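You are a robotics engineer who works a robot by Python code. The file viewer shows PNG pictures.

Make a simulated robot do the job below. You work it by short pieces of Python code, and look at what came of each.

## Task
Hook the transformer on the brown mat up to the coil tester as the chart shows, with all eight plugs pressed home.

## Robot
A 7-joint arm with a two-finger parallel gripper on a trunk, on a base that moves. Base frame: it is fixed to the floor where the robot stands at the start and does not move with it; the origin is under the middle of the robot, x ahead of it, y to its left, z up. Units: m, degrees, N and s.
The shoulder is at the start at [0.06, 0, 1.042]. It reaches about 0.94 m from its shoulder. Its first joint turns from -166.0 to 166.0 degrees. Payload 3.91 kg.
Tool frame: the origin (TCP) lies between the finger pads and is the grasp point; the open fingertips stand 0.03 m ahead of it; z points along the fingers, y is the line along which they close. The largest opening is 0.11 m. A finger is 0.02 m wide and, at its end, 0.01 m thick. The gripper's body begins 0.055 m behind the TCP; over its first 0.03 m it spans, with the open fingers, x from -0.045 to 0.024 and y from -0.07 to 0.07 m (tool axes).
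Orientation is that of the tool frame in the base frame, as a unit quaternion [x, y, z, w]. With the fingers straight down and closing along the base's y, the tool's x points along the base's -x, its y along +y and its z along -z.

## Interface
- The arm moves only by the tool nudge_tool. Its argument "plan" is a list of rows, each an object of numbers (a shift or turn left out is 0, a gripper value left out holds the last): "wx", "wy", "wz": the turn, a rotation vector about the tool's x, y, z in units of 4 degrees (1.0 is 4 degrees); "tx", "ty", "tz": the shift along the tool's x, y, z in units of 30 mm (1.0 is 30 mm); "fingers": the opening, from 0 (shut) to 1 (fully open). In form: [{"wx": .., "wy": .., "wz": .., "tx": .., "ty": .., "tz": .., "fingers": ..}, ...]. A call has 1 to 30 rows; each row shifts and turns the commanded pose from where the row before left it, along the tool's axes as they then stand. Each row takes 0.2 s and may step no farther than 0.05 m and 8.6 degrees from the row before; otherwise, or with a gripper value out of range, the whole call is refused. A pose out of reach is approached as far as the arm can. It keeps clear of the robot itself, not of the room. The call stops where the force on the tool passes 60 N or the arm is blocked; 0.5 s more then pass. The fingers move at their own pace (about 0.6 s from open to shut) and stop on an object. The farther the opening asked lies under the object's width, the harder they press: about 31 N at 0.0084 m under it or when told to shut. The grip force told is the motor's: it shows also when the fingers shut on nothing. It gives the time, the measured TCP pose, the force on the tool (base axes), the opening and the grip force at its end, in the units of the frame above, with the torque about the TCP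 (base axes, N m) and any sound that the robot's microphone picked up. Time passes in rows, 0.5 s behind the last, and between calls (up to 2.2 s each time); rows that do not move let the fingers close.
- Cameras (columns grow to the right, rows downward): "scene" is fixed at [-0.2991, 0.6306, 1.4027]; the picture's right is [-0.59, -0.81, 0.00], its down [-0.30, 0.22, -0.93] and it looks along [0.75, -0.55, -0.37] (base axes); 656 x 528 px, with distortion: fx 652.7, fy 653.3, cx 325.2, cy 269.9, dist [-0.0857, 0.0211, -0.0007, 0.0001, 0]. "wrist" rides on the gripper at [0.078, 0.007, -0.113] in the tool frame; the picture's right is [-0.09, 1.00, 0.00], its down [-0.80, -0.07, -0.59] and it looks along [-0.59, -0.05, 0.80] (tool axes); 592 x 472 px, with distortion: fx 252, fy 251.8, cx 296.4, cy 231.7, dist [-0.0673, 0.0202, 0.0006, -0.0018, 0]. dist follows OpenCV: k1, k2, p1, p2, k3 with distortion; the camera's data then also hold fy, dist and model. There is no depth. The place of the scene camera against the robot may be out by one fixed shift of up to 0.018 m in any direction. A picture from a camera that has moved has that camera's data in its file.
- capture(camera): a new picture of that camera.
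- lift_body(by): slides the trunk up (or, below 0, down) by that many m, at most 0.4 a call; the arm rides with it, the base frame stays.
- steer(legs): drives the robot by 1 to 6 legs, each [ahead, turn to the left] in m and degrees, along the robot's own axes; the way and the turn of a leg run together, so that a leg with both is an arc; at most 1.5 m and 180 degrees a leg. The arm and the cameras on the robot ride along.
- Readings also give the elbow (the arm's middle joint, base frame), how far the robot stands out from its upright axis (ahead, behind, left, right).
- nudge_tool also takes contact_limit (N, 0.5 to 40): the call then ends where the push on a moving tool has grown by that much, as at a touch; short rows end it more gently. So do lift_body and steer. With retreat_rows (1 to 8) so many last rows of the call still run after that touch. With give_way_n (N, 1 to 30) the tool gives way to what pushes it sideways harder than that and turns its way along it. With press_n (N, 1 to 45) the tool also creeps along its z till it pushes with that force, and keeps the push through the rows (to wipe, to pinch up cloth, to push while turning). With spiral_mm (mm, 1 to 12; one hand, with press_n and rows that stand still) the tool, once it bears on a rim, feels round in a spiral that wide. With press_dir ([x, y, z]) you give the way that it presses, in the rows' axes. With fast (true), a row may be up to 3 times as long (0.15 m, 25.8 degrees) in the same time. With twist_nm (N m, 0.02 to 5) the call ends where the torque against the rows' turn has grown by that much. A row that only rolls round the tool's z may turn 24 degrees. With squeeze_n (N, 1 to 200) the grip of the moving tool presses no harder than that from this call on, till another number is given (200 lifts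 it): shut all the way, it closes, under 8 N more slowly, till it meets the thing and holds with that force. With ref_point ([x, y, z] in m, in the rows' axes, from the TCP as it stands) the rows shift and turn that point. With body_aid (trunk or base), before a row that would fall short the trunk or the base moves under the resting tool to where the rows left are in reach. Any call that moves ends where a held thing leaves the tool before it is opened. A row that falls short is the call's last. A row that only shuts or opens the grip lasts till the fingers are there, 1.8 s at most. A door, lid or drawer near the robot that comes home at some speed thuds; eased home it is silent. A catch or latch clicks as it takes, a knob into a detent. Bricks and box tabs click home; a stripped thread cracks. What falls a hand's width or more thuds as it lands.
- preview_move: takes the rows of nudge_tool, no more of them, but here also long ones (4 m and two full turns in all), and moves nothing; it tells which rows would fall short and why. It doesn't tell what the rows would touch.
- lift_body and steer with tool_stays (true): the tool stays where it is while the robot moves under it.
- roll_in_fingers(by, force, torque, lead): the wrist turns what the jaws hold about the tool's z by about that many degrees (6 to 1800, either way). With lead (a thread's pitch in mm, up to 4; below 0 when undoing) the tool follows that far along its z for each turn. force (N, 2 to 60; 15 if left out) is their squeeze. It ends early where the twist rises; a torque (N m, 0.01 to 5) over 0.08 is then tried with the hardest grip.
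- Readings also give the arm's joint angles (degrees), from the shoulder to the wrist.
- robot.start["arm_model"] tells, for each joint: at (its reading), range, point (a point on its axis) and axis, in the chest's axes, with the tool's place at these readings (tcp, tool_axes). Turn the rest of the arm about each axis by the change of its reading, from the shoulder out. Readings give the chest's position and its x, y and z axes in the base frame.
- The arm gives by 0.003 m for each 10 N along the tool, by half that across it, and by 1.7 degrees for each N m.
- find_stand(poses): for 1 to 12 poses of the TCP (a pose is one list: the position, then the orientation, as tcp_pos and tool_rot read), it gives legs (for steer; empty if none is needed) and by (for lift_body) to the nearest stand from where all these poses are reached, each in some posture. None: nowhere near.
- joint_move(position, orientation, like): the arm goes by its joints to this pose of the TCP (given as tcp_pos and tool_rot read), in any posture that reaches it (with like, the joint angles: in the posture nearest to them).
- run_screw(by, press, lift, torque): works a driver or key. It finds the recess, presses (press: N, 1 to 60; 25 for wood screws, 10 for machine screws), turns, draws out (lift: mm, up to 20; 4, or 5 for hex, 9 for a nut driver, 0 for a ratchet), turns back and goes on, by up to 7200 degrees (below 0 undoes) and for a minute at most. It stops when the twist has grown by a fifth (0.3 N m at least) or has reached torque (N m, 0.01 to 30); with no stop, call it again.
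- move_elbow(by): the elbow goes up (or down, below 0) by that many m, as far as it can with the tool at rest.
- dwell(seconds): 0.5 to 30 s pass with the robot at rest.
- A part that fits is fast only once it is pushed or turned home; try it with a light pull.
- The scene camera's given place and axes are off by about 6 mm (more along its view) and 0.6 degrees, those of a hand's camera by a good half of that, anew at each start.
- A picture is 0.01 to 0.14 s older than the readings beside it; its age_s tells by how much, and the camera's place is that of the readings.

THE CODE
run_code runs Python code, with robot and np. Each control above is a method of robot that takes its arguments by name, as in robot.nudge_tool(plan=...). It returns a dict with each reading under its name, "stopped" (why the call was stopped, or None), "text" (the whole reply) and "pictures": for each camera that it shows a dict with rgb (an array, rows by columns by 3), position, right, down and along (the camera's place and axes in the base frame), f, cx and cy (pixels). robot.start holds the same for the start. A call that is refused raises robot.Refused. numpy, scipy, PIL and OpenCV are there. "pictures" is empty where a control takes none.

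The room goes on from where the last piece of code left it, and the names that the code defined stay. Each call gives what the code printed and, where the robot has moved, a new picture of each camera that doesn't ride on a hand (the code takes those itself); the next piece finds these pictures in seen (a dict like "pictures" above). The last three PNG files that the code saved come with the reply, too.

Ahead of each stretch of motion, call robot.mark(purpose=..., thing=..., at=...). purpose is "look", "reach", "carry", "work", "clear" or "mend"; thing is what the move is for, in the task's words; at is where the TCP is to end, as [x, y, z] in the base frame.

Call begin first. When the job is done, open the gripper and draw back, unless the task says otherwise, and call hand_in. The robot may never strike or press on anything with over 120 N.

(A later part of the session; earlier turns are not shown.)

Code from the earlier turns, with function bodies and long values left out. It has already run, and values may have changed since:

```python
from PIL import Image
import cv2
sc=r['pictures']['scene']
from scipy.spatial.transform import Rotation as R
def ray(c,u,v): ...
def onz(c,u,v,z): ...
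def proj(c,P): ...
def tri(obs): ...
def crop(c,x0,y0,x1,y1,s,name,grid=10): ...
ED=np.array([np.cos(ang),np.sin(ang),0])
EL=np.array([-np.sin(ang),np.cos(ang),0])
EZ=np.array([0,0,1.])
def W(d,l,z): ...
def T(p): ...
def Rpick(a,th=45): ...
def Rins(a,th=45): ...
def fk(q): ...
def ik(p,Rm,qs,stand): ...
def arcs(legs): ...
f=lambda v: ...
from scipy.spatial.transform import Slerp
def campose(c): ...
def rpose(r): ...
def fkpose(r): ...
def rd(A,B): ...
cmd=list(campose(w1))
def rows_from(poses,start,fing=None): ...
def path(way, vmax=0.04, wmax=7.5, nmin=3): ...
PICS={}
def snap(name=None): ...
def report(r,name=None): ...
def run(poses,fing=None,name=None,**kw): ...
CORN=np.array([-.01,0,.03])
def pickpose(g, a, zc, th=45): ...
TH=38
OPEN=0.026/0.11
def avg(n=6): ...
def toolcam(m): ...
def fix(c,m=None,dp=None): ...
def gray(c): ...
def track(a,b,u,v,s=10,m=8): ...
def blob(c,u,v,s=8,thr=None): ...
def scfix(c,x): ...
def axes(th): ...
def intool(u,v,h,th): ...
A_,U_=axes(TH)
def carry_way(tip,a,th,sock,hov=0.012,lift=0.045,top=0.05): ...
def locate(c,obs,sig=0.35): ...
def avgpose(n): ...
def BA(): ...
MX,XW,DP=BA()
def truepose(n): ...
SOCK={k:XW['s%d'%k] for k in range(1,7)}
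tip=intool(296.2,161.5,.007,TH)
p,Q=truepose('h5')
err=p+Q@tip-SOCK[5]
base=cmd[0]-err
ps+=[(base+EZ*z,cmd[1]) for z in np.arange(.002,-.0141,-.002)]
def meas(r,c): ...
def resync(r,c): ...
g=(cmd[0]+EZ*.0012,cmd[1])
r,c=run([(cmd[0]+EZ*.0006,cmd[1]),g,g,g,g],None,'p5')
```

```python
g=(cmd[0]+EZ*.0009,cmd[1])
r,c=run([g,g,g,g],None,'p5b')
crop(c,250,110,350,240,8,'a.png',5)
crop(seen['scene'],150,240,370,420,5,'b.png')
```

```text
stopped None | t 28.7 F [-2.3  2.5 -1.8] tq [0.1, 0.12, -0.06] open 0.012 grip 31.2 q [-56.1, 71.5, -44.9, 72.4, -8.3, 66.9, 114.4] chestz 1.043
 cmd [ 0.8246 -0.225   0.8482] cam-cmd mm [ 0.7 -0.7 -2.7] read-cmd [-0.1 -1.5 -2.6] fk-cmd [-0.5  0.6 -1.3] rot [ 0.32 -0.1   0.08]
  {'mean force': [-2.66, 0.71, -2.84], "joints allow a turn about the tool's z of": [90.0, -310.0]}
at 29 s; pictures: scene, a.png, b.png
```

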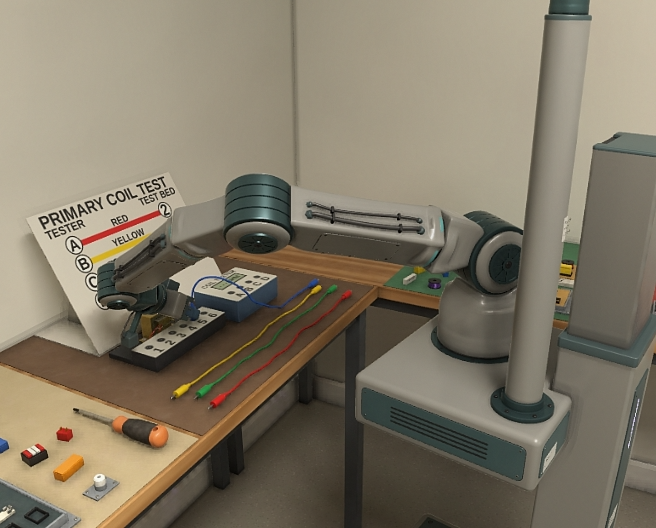

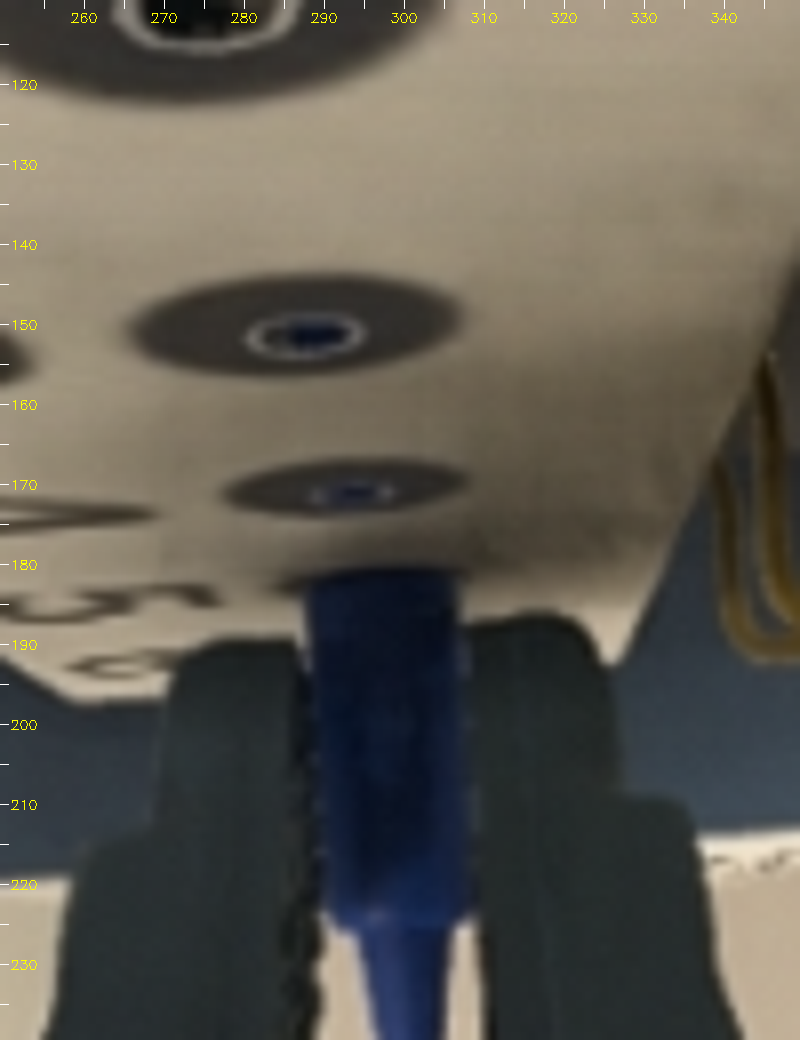

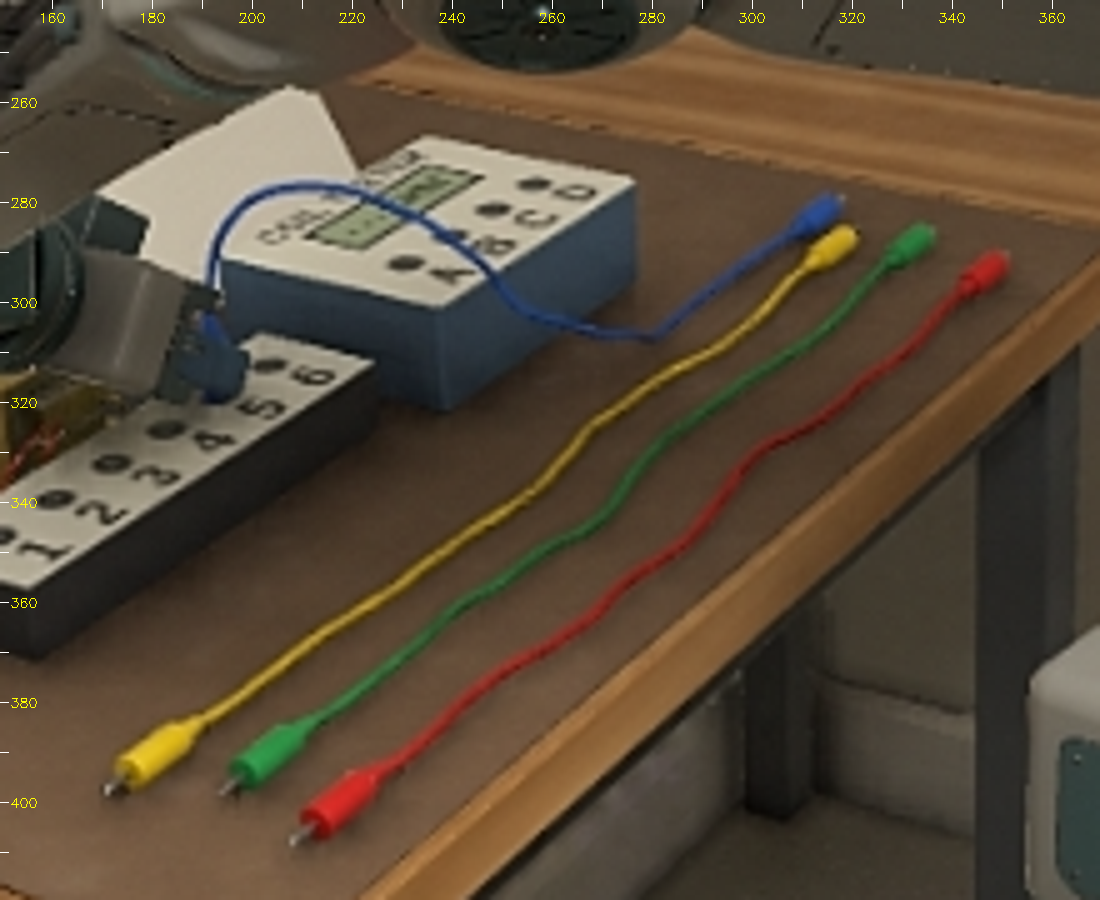

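```python
hbf=fix(PICS['hb'],dp=DP['hb'])
ZP=.7875
def plug_from(c,shL,shR,bkL,bkR,z=None):
    z=ZP if z is None else z
    s=(onz(c,*shL,z)+onz(c,*shR,z))/2;b=(onz(c,*bkL,z)+onz(c,*bkR,z))/2;a=(s-b)/np.linalg.norm(s-b)
    print(' shoulder',T(s),'dir',T(a),'len',np.linalg.norm(s-b).round(4));return s,a
PL={'g':plug_from(hbf,(204.8,191.7),(221,190.8),(207,225.5),(223.3,224.3)),'r':plug_from(hbf,(158.4,180.8),(175,180),(160,214),(176.8,212.8)),'y':plug_from(hbf,(245.3,166.2),(261,165),(247.5,200),(263.2,198.8))}
ZC=0.7806
def release(what,back=0.035):
    Q=cmd[1];p=cmd[0].copy();d=-Q[:,2]
    robot.mark(purpose='clear',thing=what,at=list(p+d*back))
    ps=[(p,Q)]+[(p+d*back*f,Q) for f in(.12,.5,1)]
    return run(ps,[OPEN,None,None,None],None)
def grab_way(s,a,th,via=()):
    g=s-a*0.021;tg=pickpose(g,a,ZC,th)
    ps=path([tuple(cmd),*via,(tg[0]+EZ*.04,tg[1]),(tg[0]+EZ*.012,tg[1])],vmax=.035,wmax=7.3)
    return ps+[(tg[0]+EZ*z,tg[1]) for z in(.006,.002,0)]
r,c=release('blue plug in socket 5');PICS['c5']=c
crop(c,220,90,380,260,6,'a.png',5)
s,a=PL['g'];ps=grab_way(s,a,TH,via=[(W(.765,-.14,.915),Slerp([0,1],R.from_matrix([cmd[1],Rpick(a,TH)]))(.45).as_matrix())])
for p,Q in ps: print(T(p+Q@CORN),T(p+Q@[-.045,0,-.055]),T(p+Q@[.09,0,-.108])[2].round(3))
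print(robot.preview_move(plan=rows_from(ps,cmd))['text'])
```

```text
shoulder [ 0.6677 -0.0594  0.7875] dir [-0.0092  1.      0.    ] len 0.0285
 shoulder [ 0.6272 -0.0463  0.7875] dir [-0.0034  1.      0.    ] len 0.0286
 shoulder [ 0.7034 -0.0407  0.7875] dir [-0.0023  1.      0.    ] len 0.0285
stopped None | t 30.2 F [ 1.3 -0.8 -0.2] tq [0.02, 0.01, 0.02] open 0.0258 grip 0.1 q [-57.4, 70.7, -45.0, 69.1, -8.2, 71.8, 114.3] chestz 1.043
 cmd [ 0.8249 -0.1964  0.8685] cam-cmd mm [ 0.6 -0.4  0.5] read-cmd [ 0.9 -0.3 -0.8] fk-cmd [-0.1  0.3 -0.6] rot [ 0.17 -0.2  -0.14]
  {"joints allow a turn about the tool's z of": [90.0, -310.0]}
[ 0.8232 -0.2245  0.8614] [ 0.824  -0.1771  0.9401] 0.863
[ 0.8184 -0.2181  0.8671] [ 0.8193 -0.176   0.9488] 0.88
[ 0.8101 -0.2073  0.8752] [ 0.811  -0.1745  0.961 ] 0.907
[ 0.7996 -0.1944  0.8824] [ 0.8005 -0.1732  0.9718] 0.936
[ 0.7886 -0.1815  0.887 ] [ 0.7894 -0.1723  0.9784] 0.961
[ 0.777  -0.1689  0.8888] [ 0.7778 -0.1718  0.9807] 0.983
[ 0.7649 -0.1565  0.888 ] [ 0.7657 -0.1715  0.9787] 1.0
[ 0.7502 -0.1437  0.8845] [ 0.751  -0.1705  0.9724] 1.012
[ 0.7321 -0.13    0.8784] [ 0.7329 -0.1682  0.962 ] 1.02
[ 0.7129 -0.1163  0.87  ] [ 0.7137 -0.1652  0.9478] 1.023
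[ 0.6947 -0.1036  0.8594] [ 0.6955 -0.1623  0.9301] 1.021
[ 0.6798 -0.0926  0.8467] [ 0.6805 -0.1601  0.9091] 1.014
[ 0.6702 -0.0843  0.8322] [ 0.671  -0.1594  0.8852] 1.002
[ 0.6679 -0.0804  0.8183] [ 0.6687 -0.1603  0.8637] 0.989
[ 0.6679 -0.0804  0.7995] [ 0.6687 -0.1603  0.8449] 0.97
[ 0.6679 -0.0804  0.7926] [ 0.6687 -0.1603  0.838 ] 0.963
[ 0.6679 -0.0804  0.7866] [ 0.6687 -0.1603  0.832 ] 0.957
[ 0.6679 -0.0804  0.7826] [ 0.6687 -0.1603  0.828 ] 0.953
[ 0.6679 -0.0804  0.7806] [ 0.6687 -0.1603  0.826 ] 0.951
every row is in reach
at 30 s; pictures: scene, a.png
```

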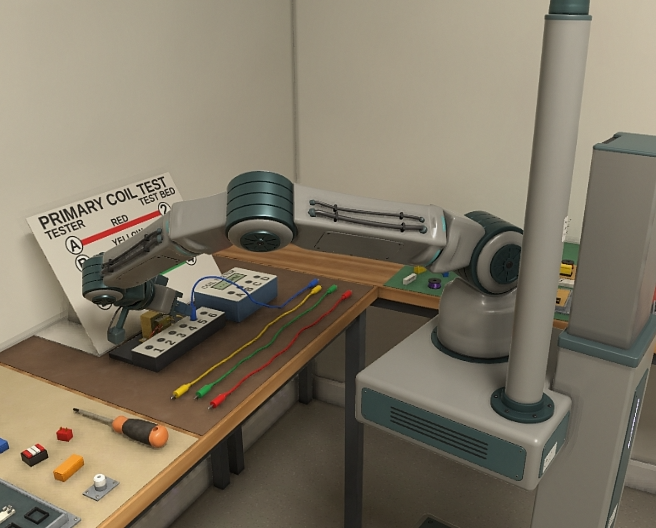

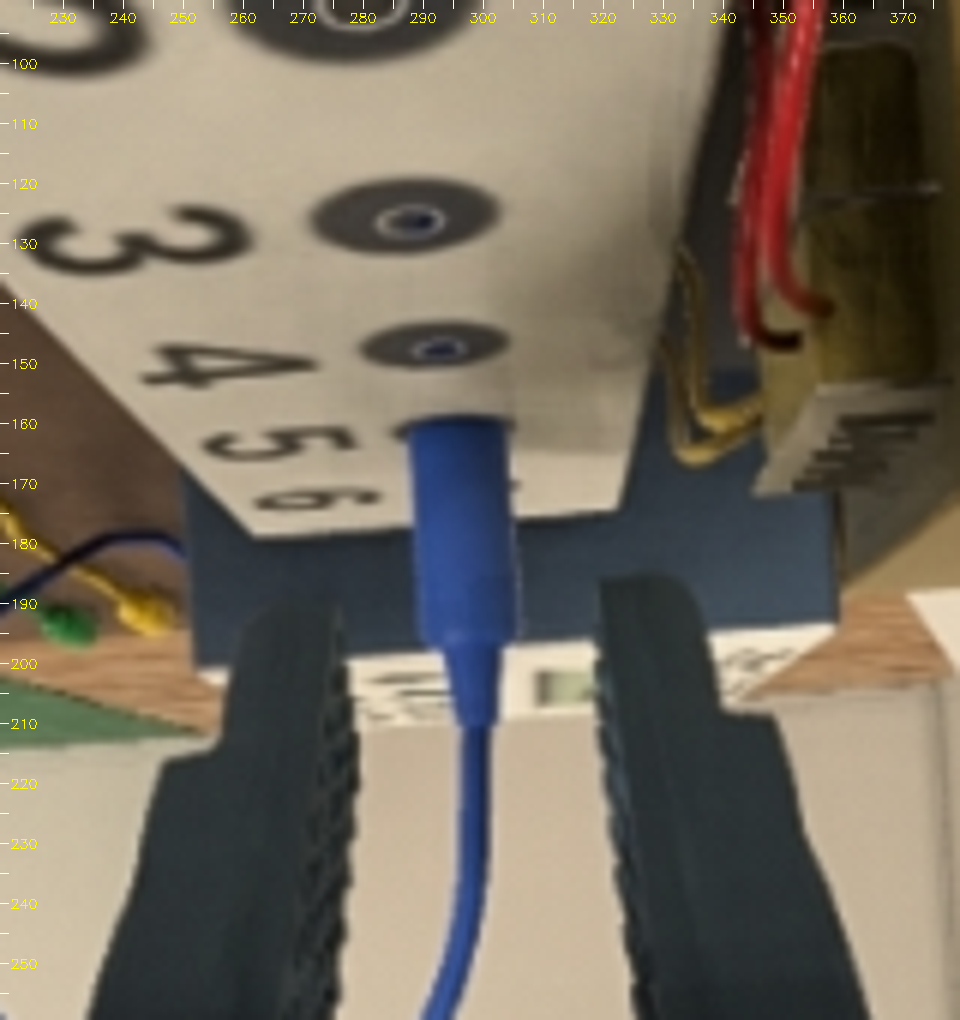

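```python
robot.mark(purpose='reach',thing='green lead, test bed plug',at=list(ps[-1][0]))
ps2=ps+[ps[-1],ps[-1]]
r,c=run(ps2,[None]*(len(ps)+1)+[0],'gg')
c=avg();PICS['gg']=c
crop(c,255,150,345,260,10,'a.png',5)
Image.fromarray(c['rgb']).resize((1184,944),Image.BICUBIC).save('w.png')
```

```text
stopped None | t 34.8 F [-0.7 -0.9  3.5] tq [-0.07, 0.03, 0.04] open 0.0116 grip 30.9 q [-10.1, 44.2, 12.7, 118.9, 71.2, 30.8, 32.1] chestz 1.043
 cmd [ 0.668  -0.0909  0.8104] cam-cmd mm [ 0.4 -1.2 -0.1] read-cmd [-0.4 -0.6 -0.3] fk-cmd [-1.2 -0.3  0.5] rot [ 0.33 -0.2   0.07]
  {'mean force': [-0.57, -0.82, 4.06], "joints allow a turn about the tool's z of": [140.0, -330.0]}
at 35 s; pictures: scene, a.png, w.png
```

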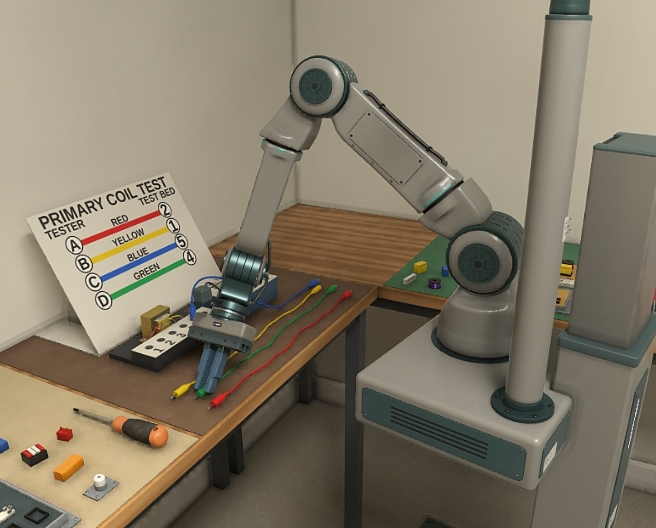

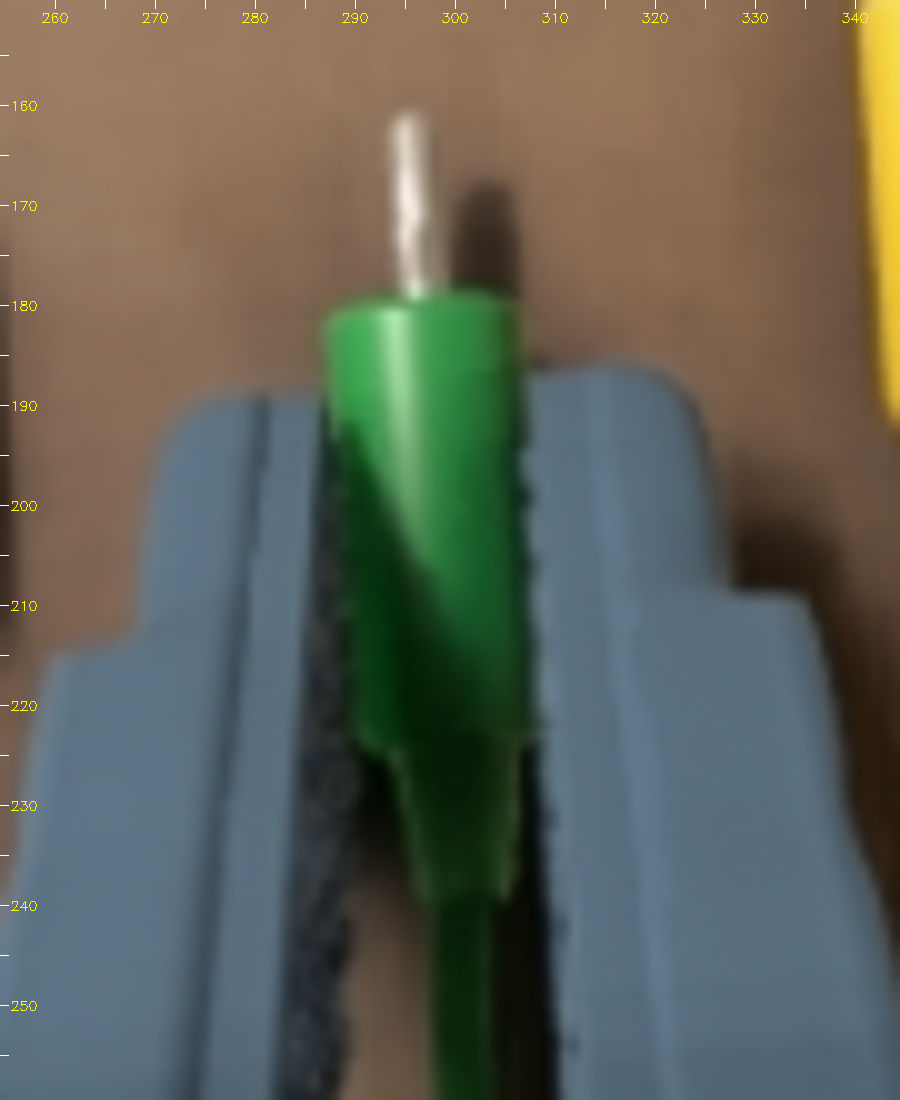

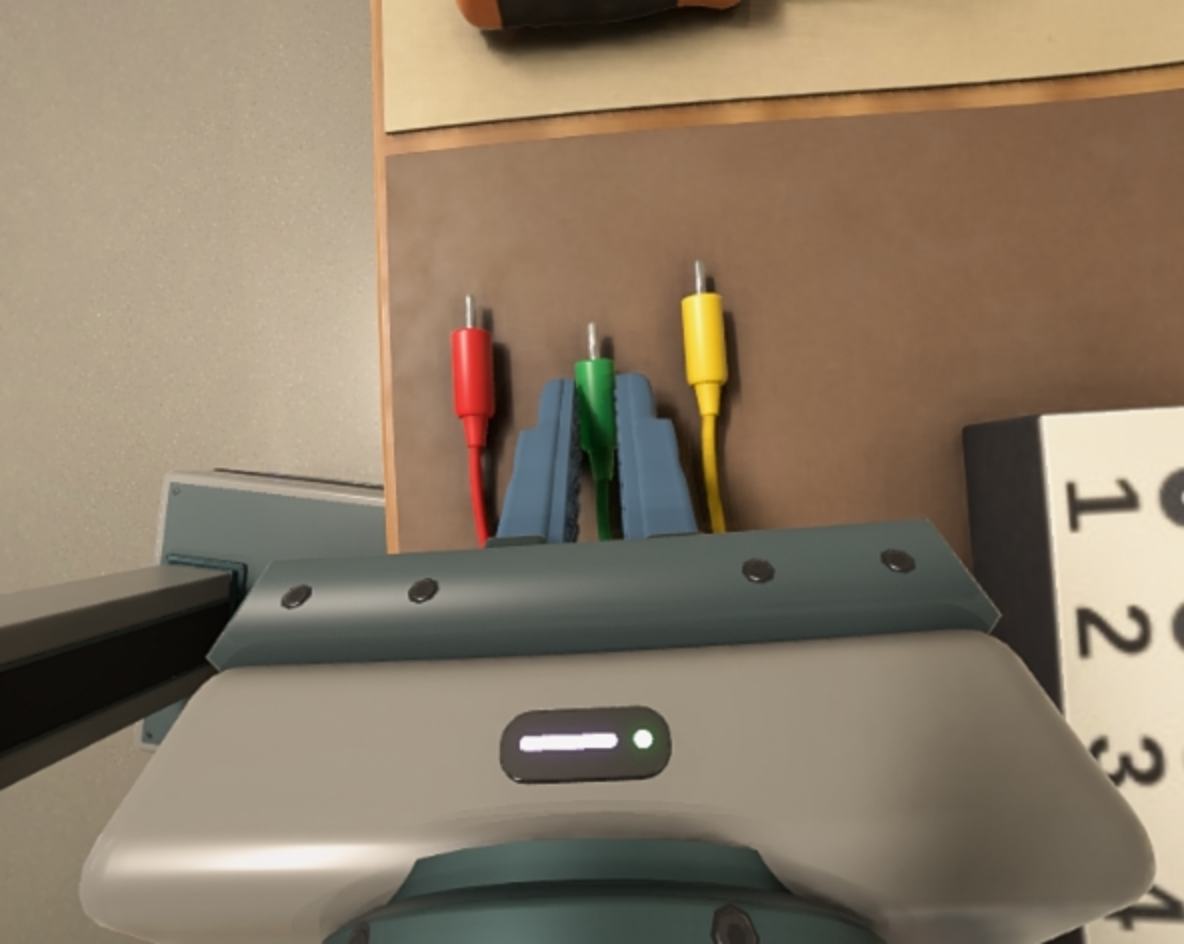

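```python
def disc(c,X,rad=.013,show=None):
    n=131;g=np.linspace(-rad,rad,n);dd,ll=np.meshgrid(g,g)
    Pw=X+dd[...,None]*ED+ll[...,None]*EL
    uv=proj(c,Pw.reshape(-1,3)).reshape(n,n,2).astype(np.float32)
    if uv[...,1].min()<0 : 
        if proj(c,X)[0][1]<25: return None
    A=cv2.remap(gray(c),uv[...,0],uv[...,1],cv2.INTER_CUBIC,borderMode=cv2.BORDER_REPLICATE)
    t=(np.percentile(A,80)+np.percentile(A,12))/2
    cn,_=cv2.findContours((A<t).astype(np.uint8),cv2.RETR_EXTERNAL,cv2.CHAIN_APPROX_NONE)
    k=max(cn,key=lambda k:cv2.pointPolygonTest(k,(n/2,n/2),True));e=cv2.fitEllipse(k)
    s=2*rad/(n-1);Y=X+(e[0][0]*s-rad)*ED+(e[0][1]*s-rad)*EL
    return proj(c,Y)[0],np.array(e[1])*s*1e3
def panelfit(c,socks,extra=()):
    cc=fix(c)
    for it in range(2):
        obs=[]
        for X in socks:
            d=disc(cc,X)
            if d is None: continue
            if it: print('  disc',d[0].round(1),d[1].round(1))
            if 13.5<d[1].min() and d[1].max()<18.5 or it==0: obs.append((X,d[0]))
        p,Q=locate(c,obs+list(extra));p0,Q0=campose(c)
        cc=fix(c,dp=np.r_[(p-p0)*1e3,rd(Q,Q0)])
    return p,Q,cc
for n,ks in(('h5',(3,4,5)),('i5a',(2,3,4)),('p5',(2,3,4))):
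    p,Q,cc=panelfit(PICS[n],[SOCK[k] for k in ks]);x=Q.T@(SOCK[5]-p)
    print(n,'socket in tool: along',(x-CORN)@A_,'h',(x-CORN)@U_,'y',x[1])
```

```text
dp [0.4 0.6 0.1] [-0.02 -0.   -0.06] res px [ 0.1 -0.  -0.  -0.  -0.   0. ]
  disc [280.3  80. ] [15.6 15.7]
  disc [288.  119.2] [15.5 15.8]
  disc [292.6 143. ] [15.6 15.9]
 dp [0.4 0.6 0.2] [-0.03 -0.   -0.06] res px [ 0.1 -0.  -0.  -0.  -0.   0. ]
h5 socket in tool: along 0.04773171017614582 h 0.00476512594643555 y -0.0010376554614087829
 dp [-1.  -0.4  0.8] [-0.02  0.01 -0.21] res px [ 0.1 -0.   0.   0.  -0.2  0. ]
  disc [270.2  49.9] [15.5 15.6]
  disc [284.5 113.7] [15.7 15.7]
  disc [291.7 145.3] [15.8 16. ]
 dp [-1.  -0.4  0.8] [-0.02  0.01 -0.2 ] res px [ 0.1 -0.   0.   0.  -0.2  0. ]
i5a socket in tool: along 0.03242002667502781 h 0.007410926800515177 y 5.901463918010319e-05
 dp [-2.3 -2.  -0.8] [-0.07  0.01 -1.65] res px [-0.1 -0.2  2.3  0.4 -3.  -0.1]
  disc [273.9 110.9] [15.1 15.2]
  disc [286.9 151.5] [15.3 15.9]
  disc [300.5 172. ] [16.8 26.8]
 dp [-0.1 -0.3 -0.1] [-0.02  0.   -0.13] res px [ 0.1 -0.  -0.2  0. ]
p5 socket in tool: along 0.020021164612790705 h 0.007774965781038569 y -0.00018648106429829545
at 35 s; pictures: none, as the robot has not moved
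```

```python
HP=.0075
tip=intool(295.4,160.5,HP,TH);print(tip)
ps=path(carry_way(tip,EL,TH,SOCK[4],hov=.010),vmax=.03,wmax=7)
print(min((p+Q@CORN)[2] for p,Q in ps if T(p)[0]>.76), robot.preview_move(plan=rows_from(ps,cmd))['text'])
robot.mark(purpose='carry',thing='green plug to test bed socket 4',at=list(ps[-1][0]))
r,c=run(ps,None,'h4')
c=avg();PICS['h4']=c
crop(c,250,90,350,240,8,'a.png',5)
p,Q,cc=panelfit(c,[SOCK[k] for k in(2,3,4)])
err=p+Q@tip-SOCK[4];print('tip-sock mm',(T(err)*1e3).round(1))
```

```text
[0.022  0.0001 0.0455]
0.8612915378153834 every row is in reach
stopped None | t 38.7 F [ 0.9 -0.1  0.2] tq [-0.01, -0.07, 0.02] open 0.011 grip 29.6 q [-57.3, 68.5, -43.8, 70.6, -7.9, 70.5, 114.4] chestz 1.043
 cmd [ 0.8238 -0.1922  0.8719] cam-cmd mm [-0.1 -0.6  0.1] read-cmd [-1.1 -1.  -0.6] fk-cmd [-1.4 -0.   0.8] rot [ 0.17 -0.05 -0.03]
  {"joints allow a turn about the tool's z of": [90.0, -310.0]}
 dp [-0.7 -1.2  0.5] [ 0.01  0.   -0.1 ] res px [ 0.1  0.  -0.  -0.  -0.1  0. ]
  disc [284.3  83.1] [15.5 15.6]
  disc [291.3 122.6] [15.6 15.8]
  disc [295.4 146.1] [15.7 15.7]
 dp [-0.6 -1.2  0.5] [ 0.01  0.   -0.1 ] res px [ 0.1  0.  -0.1 -0.  -0.1  0. ]
tip-sock mm [-0.7 -0.5  9.5]
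at 39 s; pictures: scene, a.png
```

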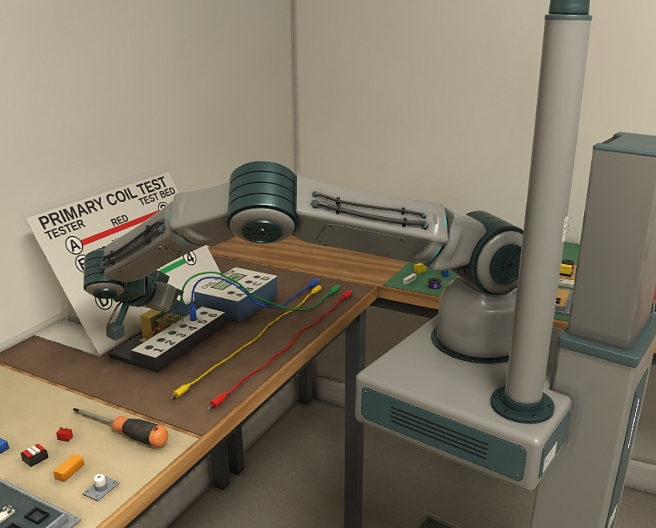

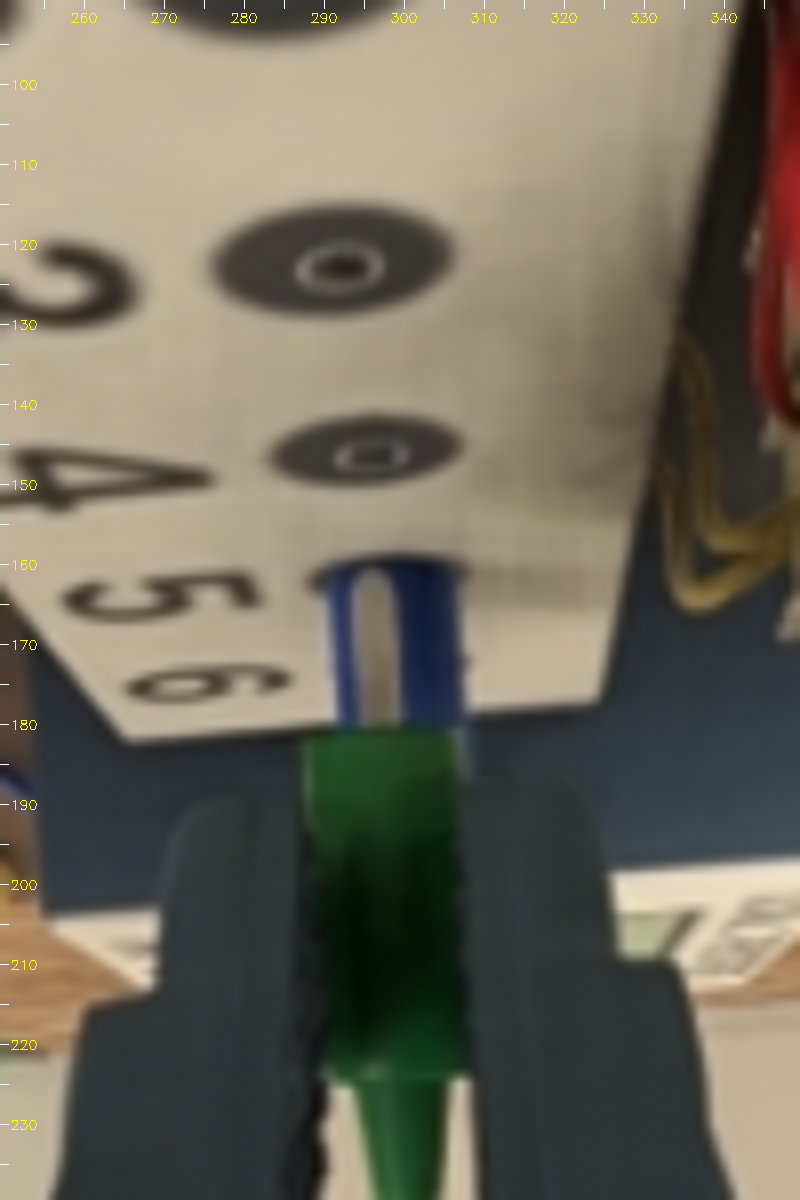

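```python
tip=intool(296.1,160.8,HP,TH);err=p+Q@tip-SOCK[4];print('tip-sock mm',(T(err)*1e3).round(1))
def insert(err,what,name,depth=.0185):
    global base
    base=cmd[0]-err;Q=cmd[1];z0=err[2]
    ps=[(base+EZ*(z0*.8)+(err-EZ*z0)*.4,Q),(base+EZ*z0*.5,Q),(base+EZ*z0*.2,Q)]
    ps+=[(base-EZ*z,Q) for z in np.linspace(0,depth,9)]+[(base-EZ*depth,Q)]*2
    robot.mark(purpose='work',thing=what,at=list(base-EZ*.013))
    r,c=run(ps,None,name,contact_limit=26)
    print(' measured vs mouth mm',(T(meas(r,c)-base)*1e3).round(1))
    crop(c,250,110,350,240,8,'a.png',5)
    return r,c
r,c=insert(err,'green plug into test bed socket 4','i4')
```

```text
tip-sock mm [-0.2 -0.5  9.7]
stopped None | t 41.8 F [-1.2 -0.9 10.4] tq [-0.28, -0.1, -0.04] open 0.0116 grip 31.2 q [-56.8, 71.4, -43.2, 69.1, -7.4, 69.9, 115.8] chestz 1.0428
 cmd [ 0.824  -0.1917  0.8437] cam-cmd mm [-0.2 -0.5  4.6] read-cmd [0.8 0.  3.5] fk-cmd [0.3 0.1 4. ] rot [-0.57 -0.14 -0.11]
  {'mean force': [-0.49, -0.38, 10.43], "joints allow a turn about the tool's z of": [90.0, -320.0], 'heard': 'snap'}
 measured vs mouth mm [  0.3  -0.1 -14.4]
at 42 s; pictures: scene, a.png
```

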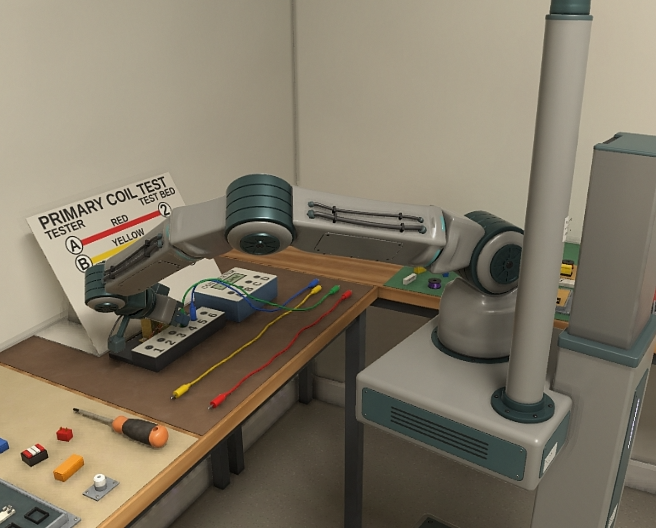

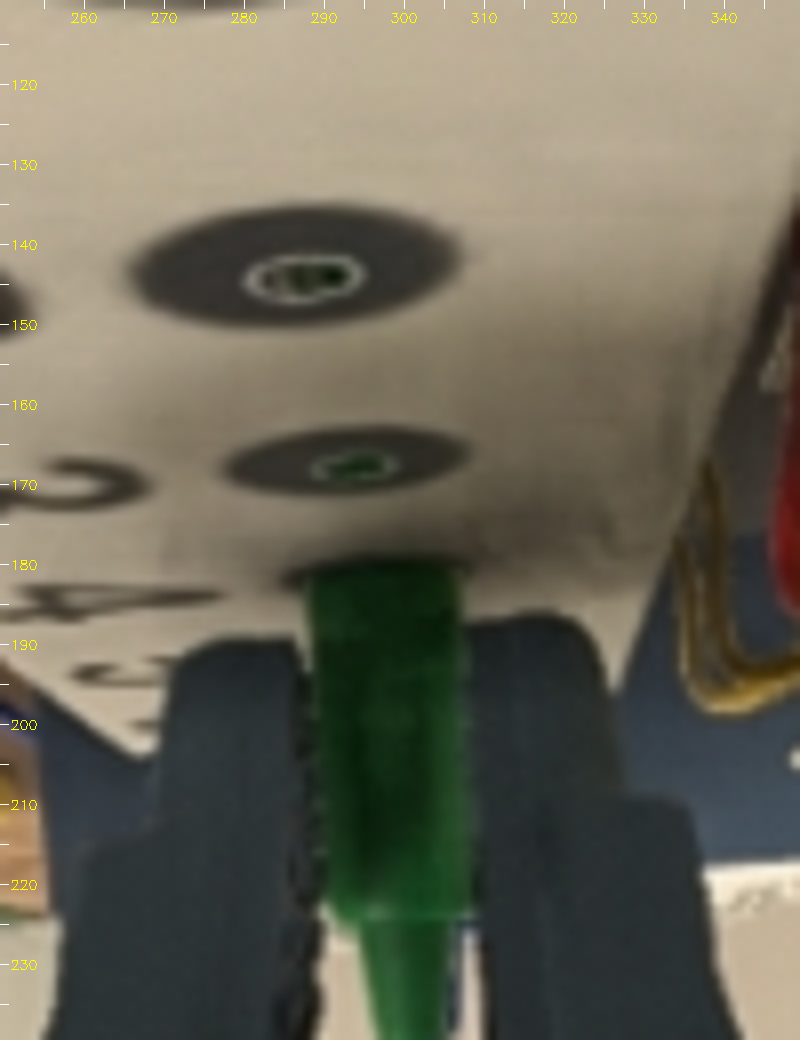

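```python
def pull(r,what,name,k=3.0,F=3.0):
    f0=r['mean force'][2];dz=(f0+F)/k*1e-3;p0=cmd[0].copy();Q=cmd[1]
    robot.mark(purpose='work',thing='light pull on the '+what,at=list(p0+EZ*dz))
    r,c=run([(p0+EZ*dz*f,Q) for f in(.4,.8,1,1,1)],None,name)
    crop(c,250,110,350,240,8,'a.png',5);return r,c
r,c=pull(r,'green plug in socket 4','p4')
s2=robot.capture(camera='scene')['pictures']['scene']
print(track(sc,s2,215,402),track(sc,s2,178,392))
crop(s2,150,240,370,420,5,'b.png')
```

```text
stopped None | t 42.9 F [-2.1 -0.8 -0.7] tq [-0.16, 0.08, -0.06] open 0.0116 grip 30.6 q [-56.6, 71.2, -43.0, 69.2, -7.2, 70.0, 115.5] chestz 1.0427
 cmd [ 0.824  -0.1917  0.8482] cam-cmd mm [-0.1 -1.2  0.2] read-cmd [ 1.1 -0.2 -0.9] fk-cmd [-0.1 -0.6 -1.1] rot [-0.11  0.17 -0.19]
  {'mean force': [-1.57, -2.09, 0.06], "joints allow a turn about the tool's z of": [90.0, -310.0]}
(array([-0.125,  0.   ]), 0.8569973111152649) (array([0., 0.]), 0.9661818146705627)
at 43 s; pictures: scene, a.png, b.png
```

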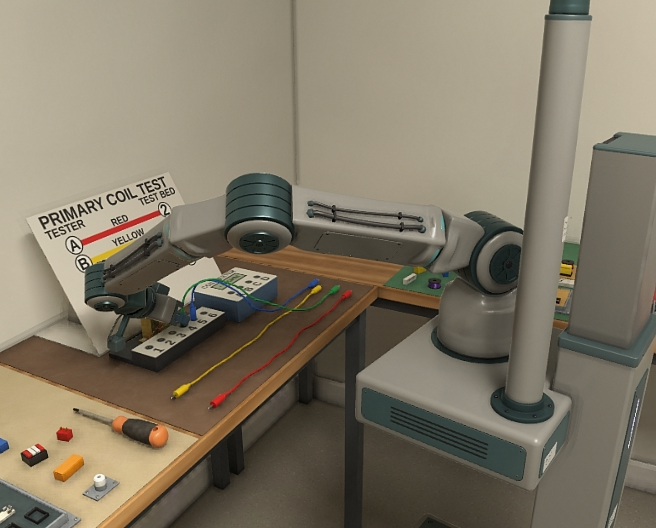

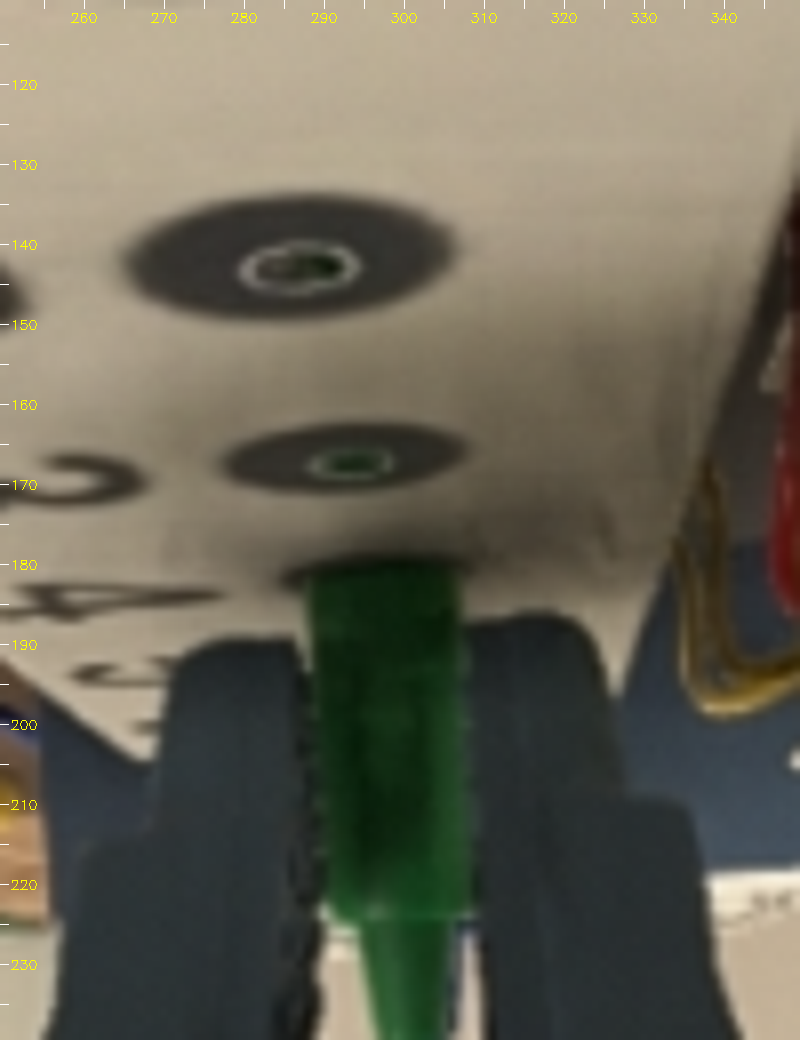

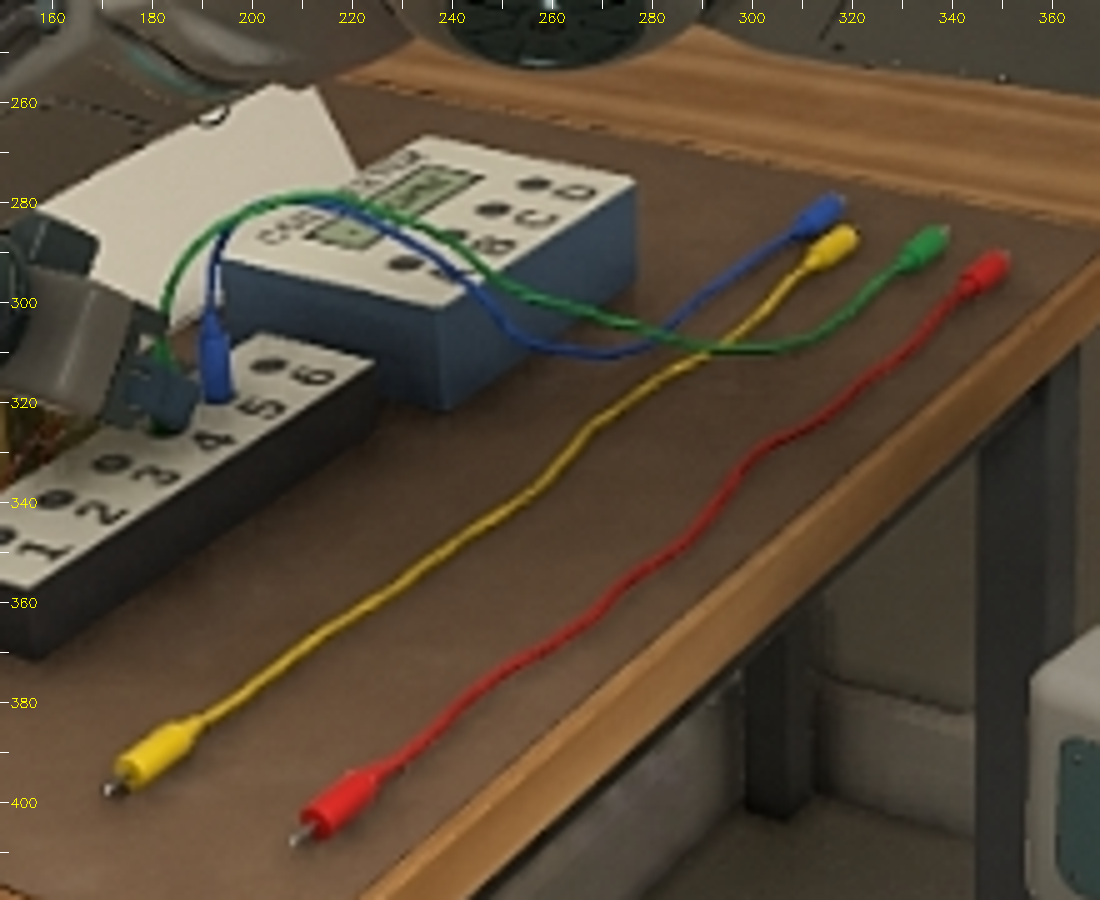

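```python
g=(cmd[0]+EZ*.0013,cmd[1])
r,c=run([g,g,g],None,'p4b')
print(track(PICS['p4'],c,293,167,s=8))
assert r['mean force'][2]<-1.8
r,c=release('green plug in socket 4');PICS['c4']=c
crop(c,220,90,380,260,6,'b.png',5)
ZC=.7810
s,a=PL['r'];ps=grab_way(s,a,TH,via=[(W(.745,-.11,.915),Slerp([0,1],R.from_matrix([cmd[1],Rpick(a,TH)]))(.45).as_matrix())])
pv=robot.preview_move(plan=rows_from(ps,cmd))['text'];print(pv);assert pv.startswith('every')
robot.mark(purpose='reach',thing='red lead, test bed plug',at=list(ps[-1][0]))
r,c=run(ps+[ps[-1],ps[-1]],[None]*(len(ps)+1)+[0],'gr')
c=avg();PICS['gr']=c
crop(c,255,150,345,260,10,'a.png',5)
```

```text
stopped None | t 43.6 F [-2.9 -0.9 -2.5] tq [-0.12, 0.06, -0.05] open 0.0116 grip 31.0 q [-56.6, 71.1, -43.0, 69.3, -7.2, 69.9, 115.4] chestz 1.0417
 cmd [ 0.824  -0.1917  0.8495] cam-cmd mm [-0.4  0.3 -1.8] read-cmd [ 1.  -0.3 -2.1] fk-cmd [-0.7 -1.3 -3. ] rot [-0.09  0.2  -0.16]
  {'mean force': [-1.71, -2.24, -1.93], "joints allow a turn about the tool's z of": [90.0, -310.0]}
(array([-0.125, -0.125]), 0.9966769218444824)
stopped None | t 45.1 F [-0.2 -0.6  0.3] tq [0.0, -0.01, -0.01] open 0.0254 grip 0.1 q [-58.1, 69.9, -43.1, 66.5, -7.2, 73.9, 115.4] chestz 1.0418
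 cmd [ 0.824  -0.1641  0.871 ] cam-cmd mm [ 0.6  0.4 -0.7] read-cmd [ 0.  -1.4 -2.4] fk-cmd [-0.8  0.2 -1.5] rot [ 0.16 -0.19  0.29]
  {"joints allow a turn about the tool's z of": [90.0, -310.0]}
every row is in reach
stopped None | t 49.5 F [-0.4  0.8  1.8] tq [0.0, 0.02, 0.02] open 0.0116 grip 30.6 q [-12.5, 42.0, 13.1, 125.9, 82.9, 28.5, 22.5] chestz 1.0421
 cmd [ 0.6273 -0.0779  0.8108] cam-cmd mm [-0.2 -0.1 -0.1] read-cmd [-0.  -0.8 -1.3] fk-cmd [-0.6 -1.5 -1.4] rot [ 0.05 -0.17 -0.06]
  {'mean force': [-0.51, -0.18, 0.78], "joints allow a turn about the tool's z of": [150.0, -340.0]}
at 50 s; pictures: scene, b.png, a.png
```

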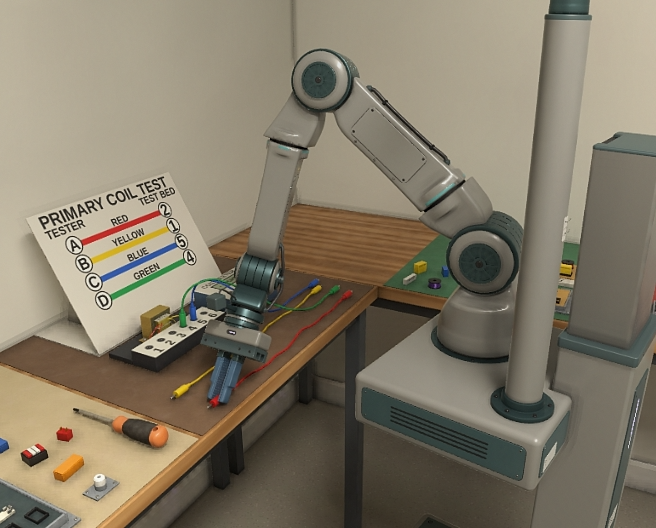

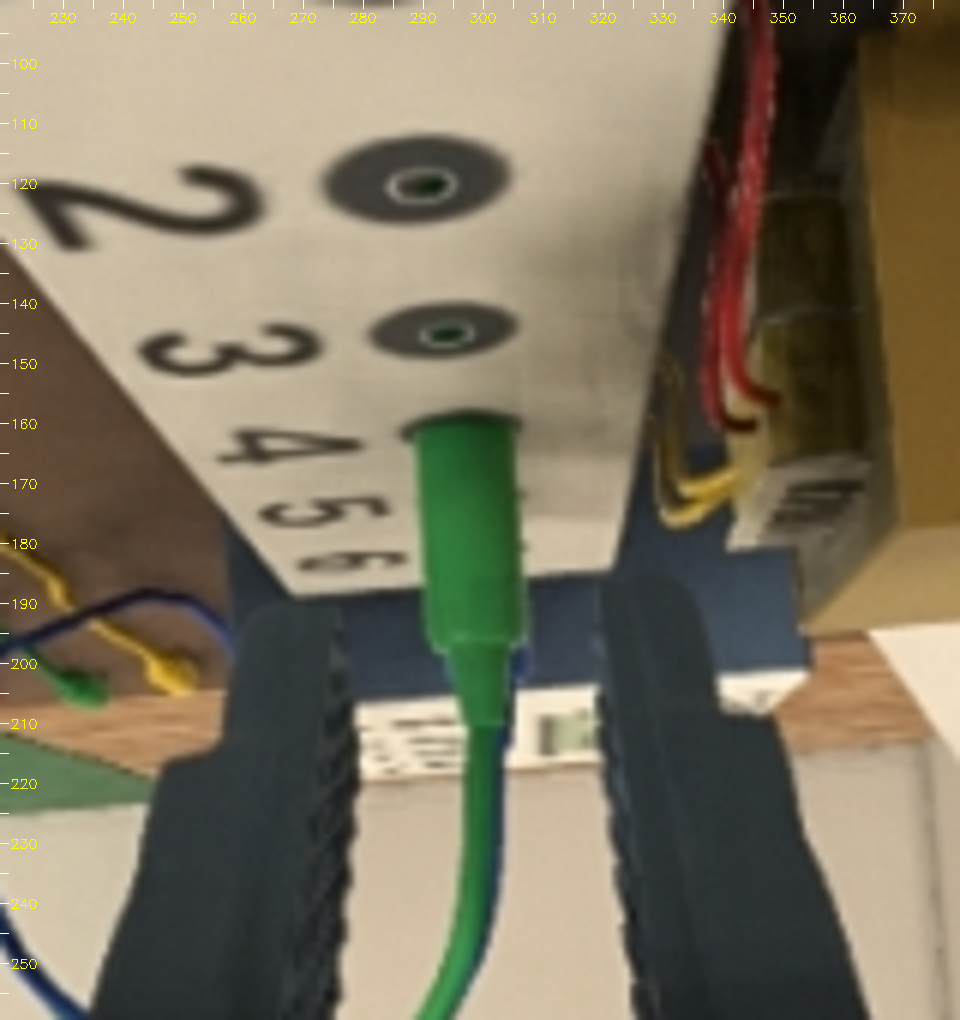

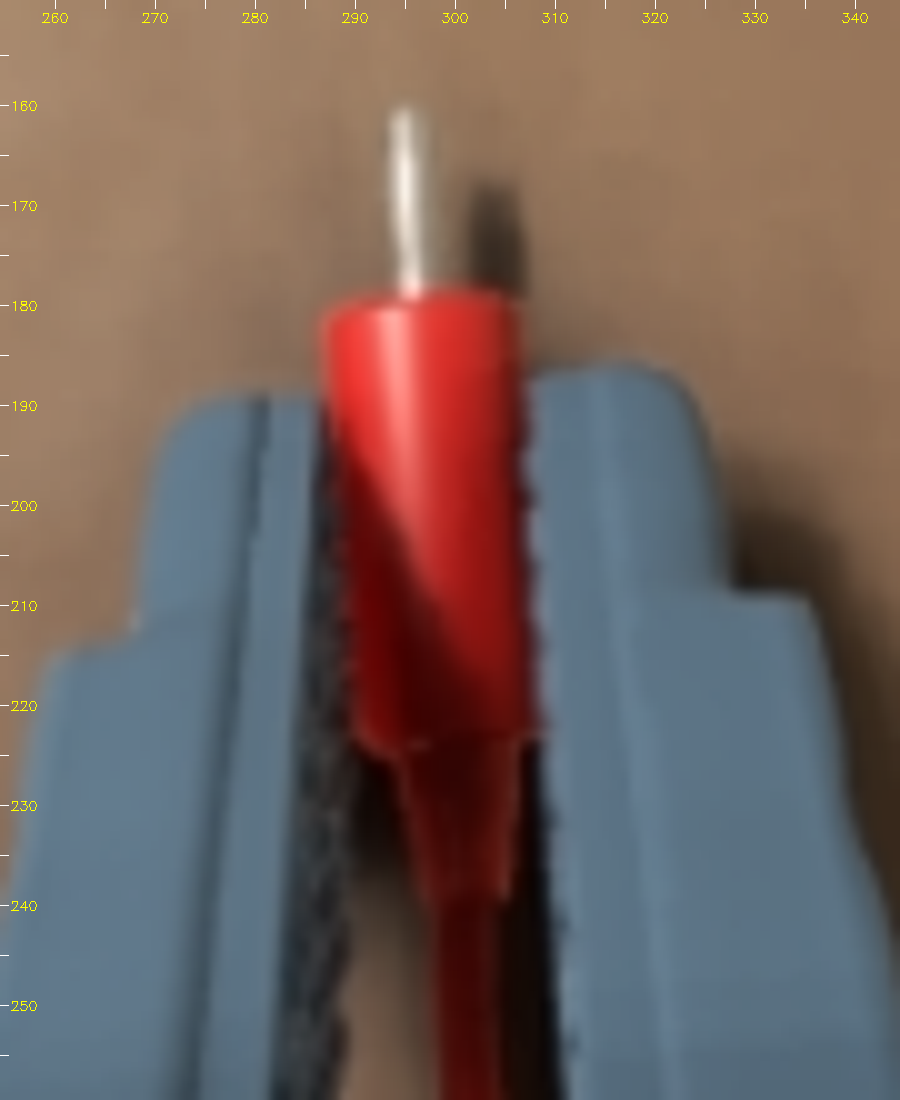

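```python
tip=intool(295.9,160.3,HP,TH)
ps=path(carry_way(tip,EL,TH,SOCK[2],hov=.010),vmax=.03,wmax=7)
pv=robot.preview_move(plan=rows_from(ps,cmd))['text'];print(min((p+Q@CORN)[2] for p,Q in ps if T(p)[0]>.76),pv);assert pv.startswith('every')
robot.mark(purpose='carry',thing='red plug to test bed socket 2',at=list(ps[-1][0]))
r,c=run(ps,None,'h2')
c=avg();PICS['h2']=c
crop(c,250,90,350,240,8,'a.png',5)
Image.fromarray(c['rgb']).resize((1184,944),Image.BICUBIC).save('w.png')
p,Q,cc=panelfit(c,[SOCK[k] for k in(1,2)])
err=p+Q@tip-SOCK[2];print('tip-sock mm',(T(err)*1e3).round(1))
print(proj(cc,XW['bedc']),proj(cc,XW['bedc2']))
```

```text
0.8613963718335511 every row is in reach
stopped None | t 53.2 F [-0.9  0.2 -0.4] tq [0.01, 0.04, 0.01] open 0.0116 grip 30.7 q [-58.7, 72.2, -42.4, 59.4, -5.9, 80.0, 116.6] chestz 1.0421
 cmd [ 0.8235 -0.1242  0.872 ] cam-cmd mm [ 0.5  1.7 -0.1] read-cmd [ 0.4  0.6 -1.3] fk-cmd [-0.4  0.2 -1.6] rot [ 0.31 -0.23  0.02]
  {"joints allow a turn about the tool's z of": [80.0, -310.0]}
 dp [0.1 0.  0.2] [-0.01 -0.   -0.01] res px [ 0. -0. -0.  0.]
  disc [289.5 123.4] [15.7 15.9]
  disc [293.7 146.6] [15.5 15.9]
 dp [0.1 0.  0.2] [-0.01 -0.   -0.  ] res px [ 0. -0. -0.  0.]
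tip-sock mm [ 0.8  1.9 10. ]
[[201.3985 107.4999]] [[336.8014  93.2525]]
at 53 s; pictures: scene, a.png, w.png
```

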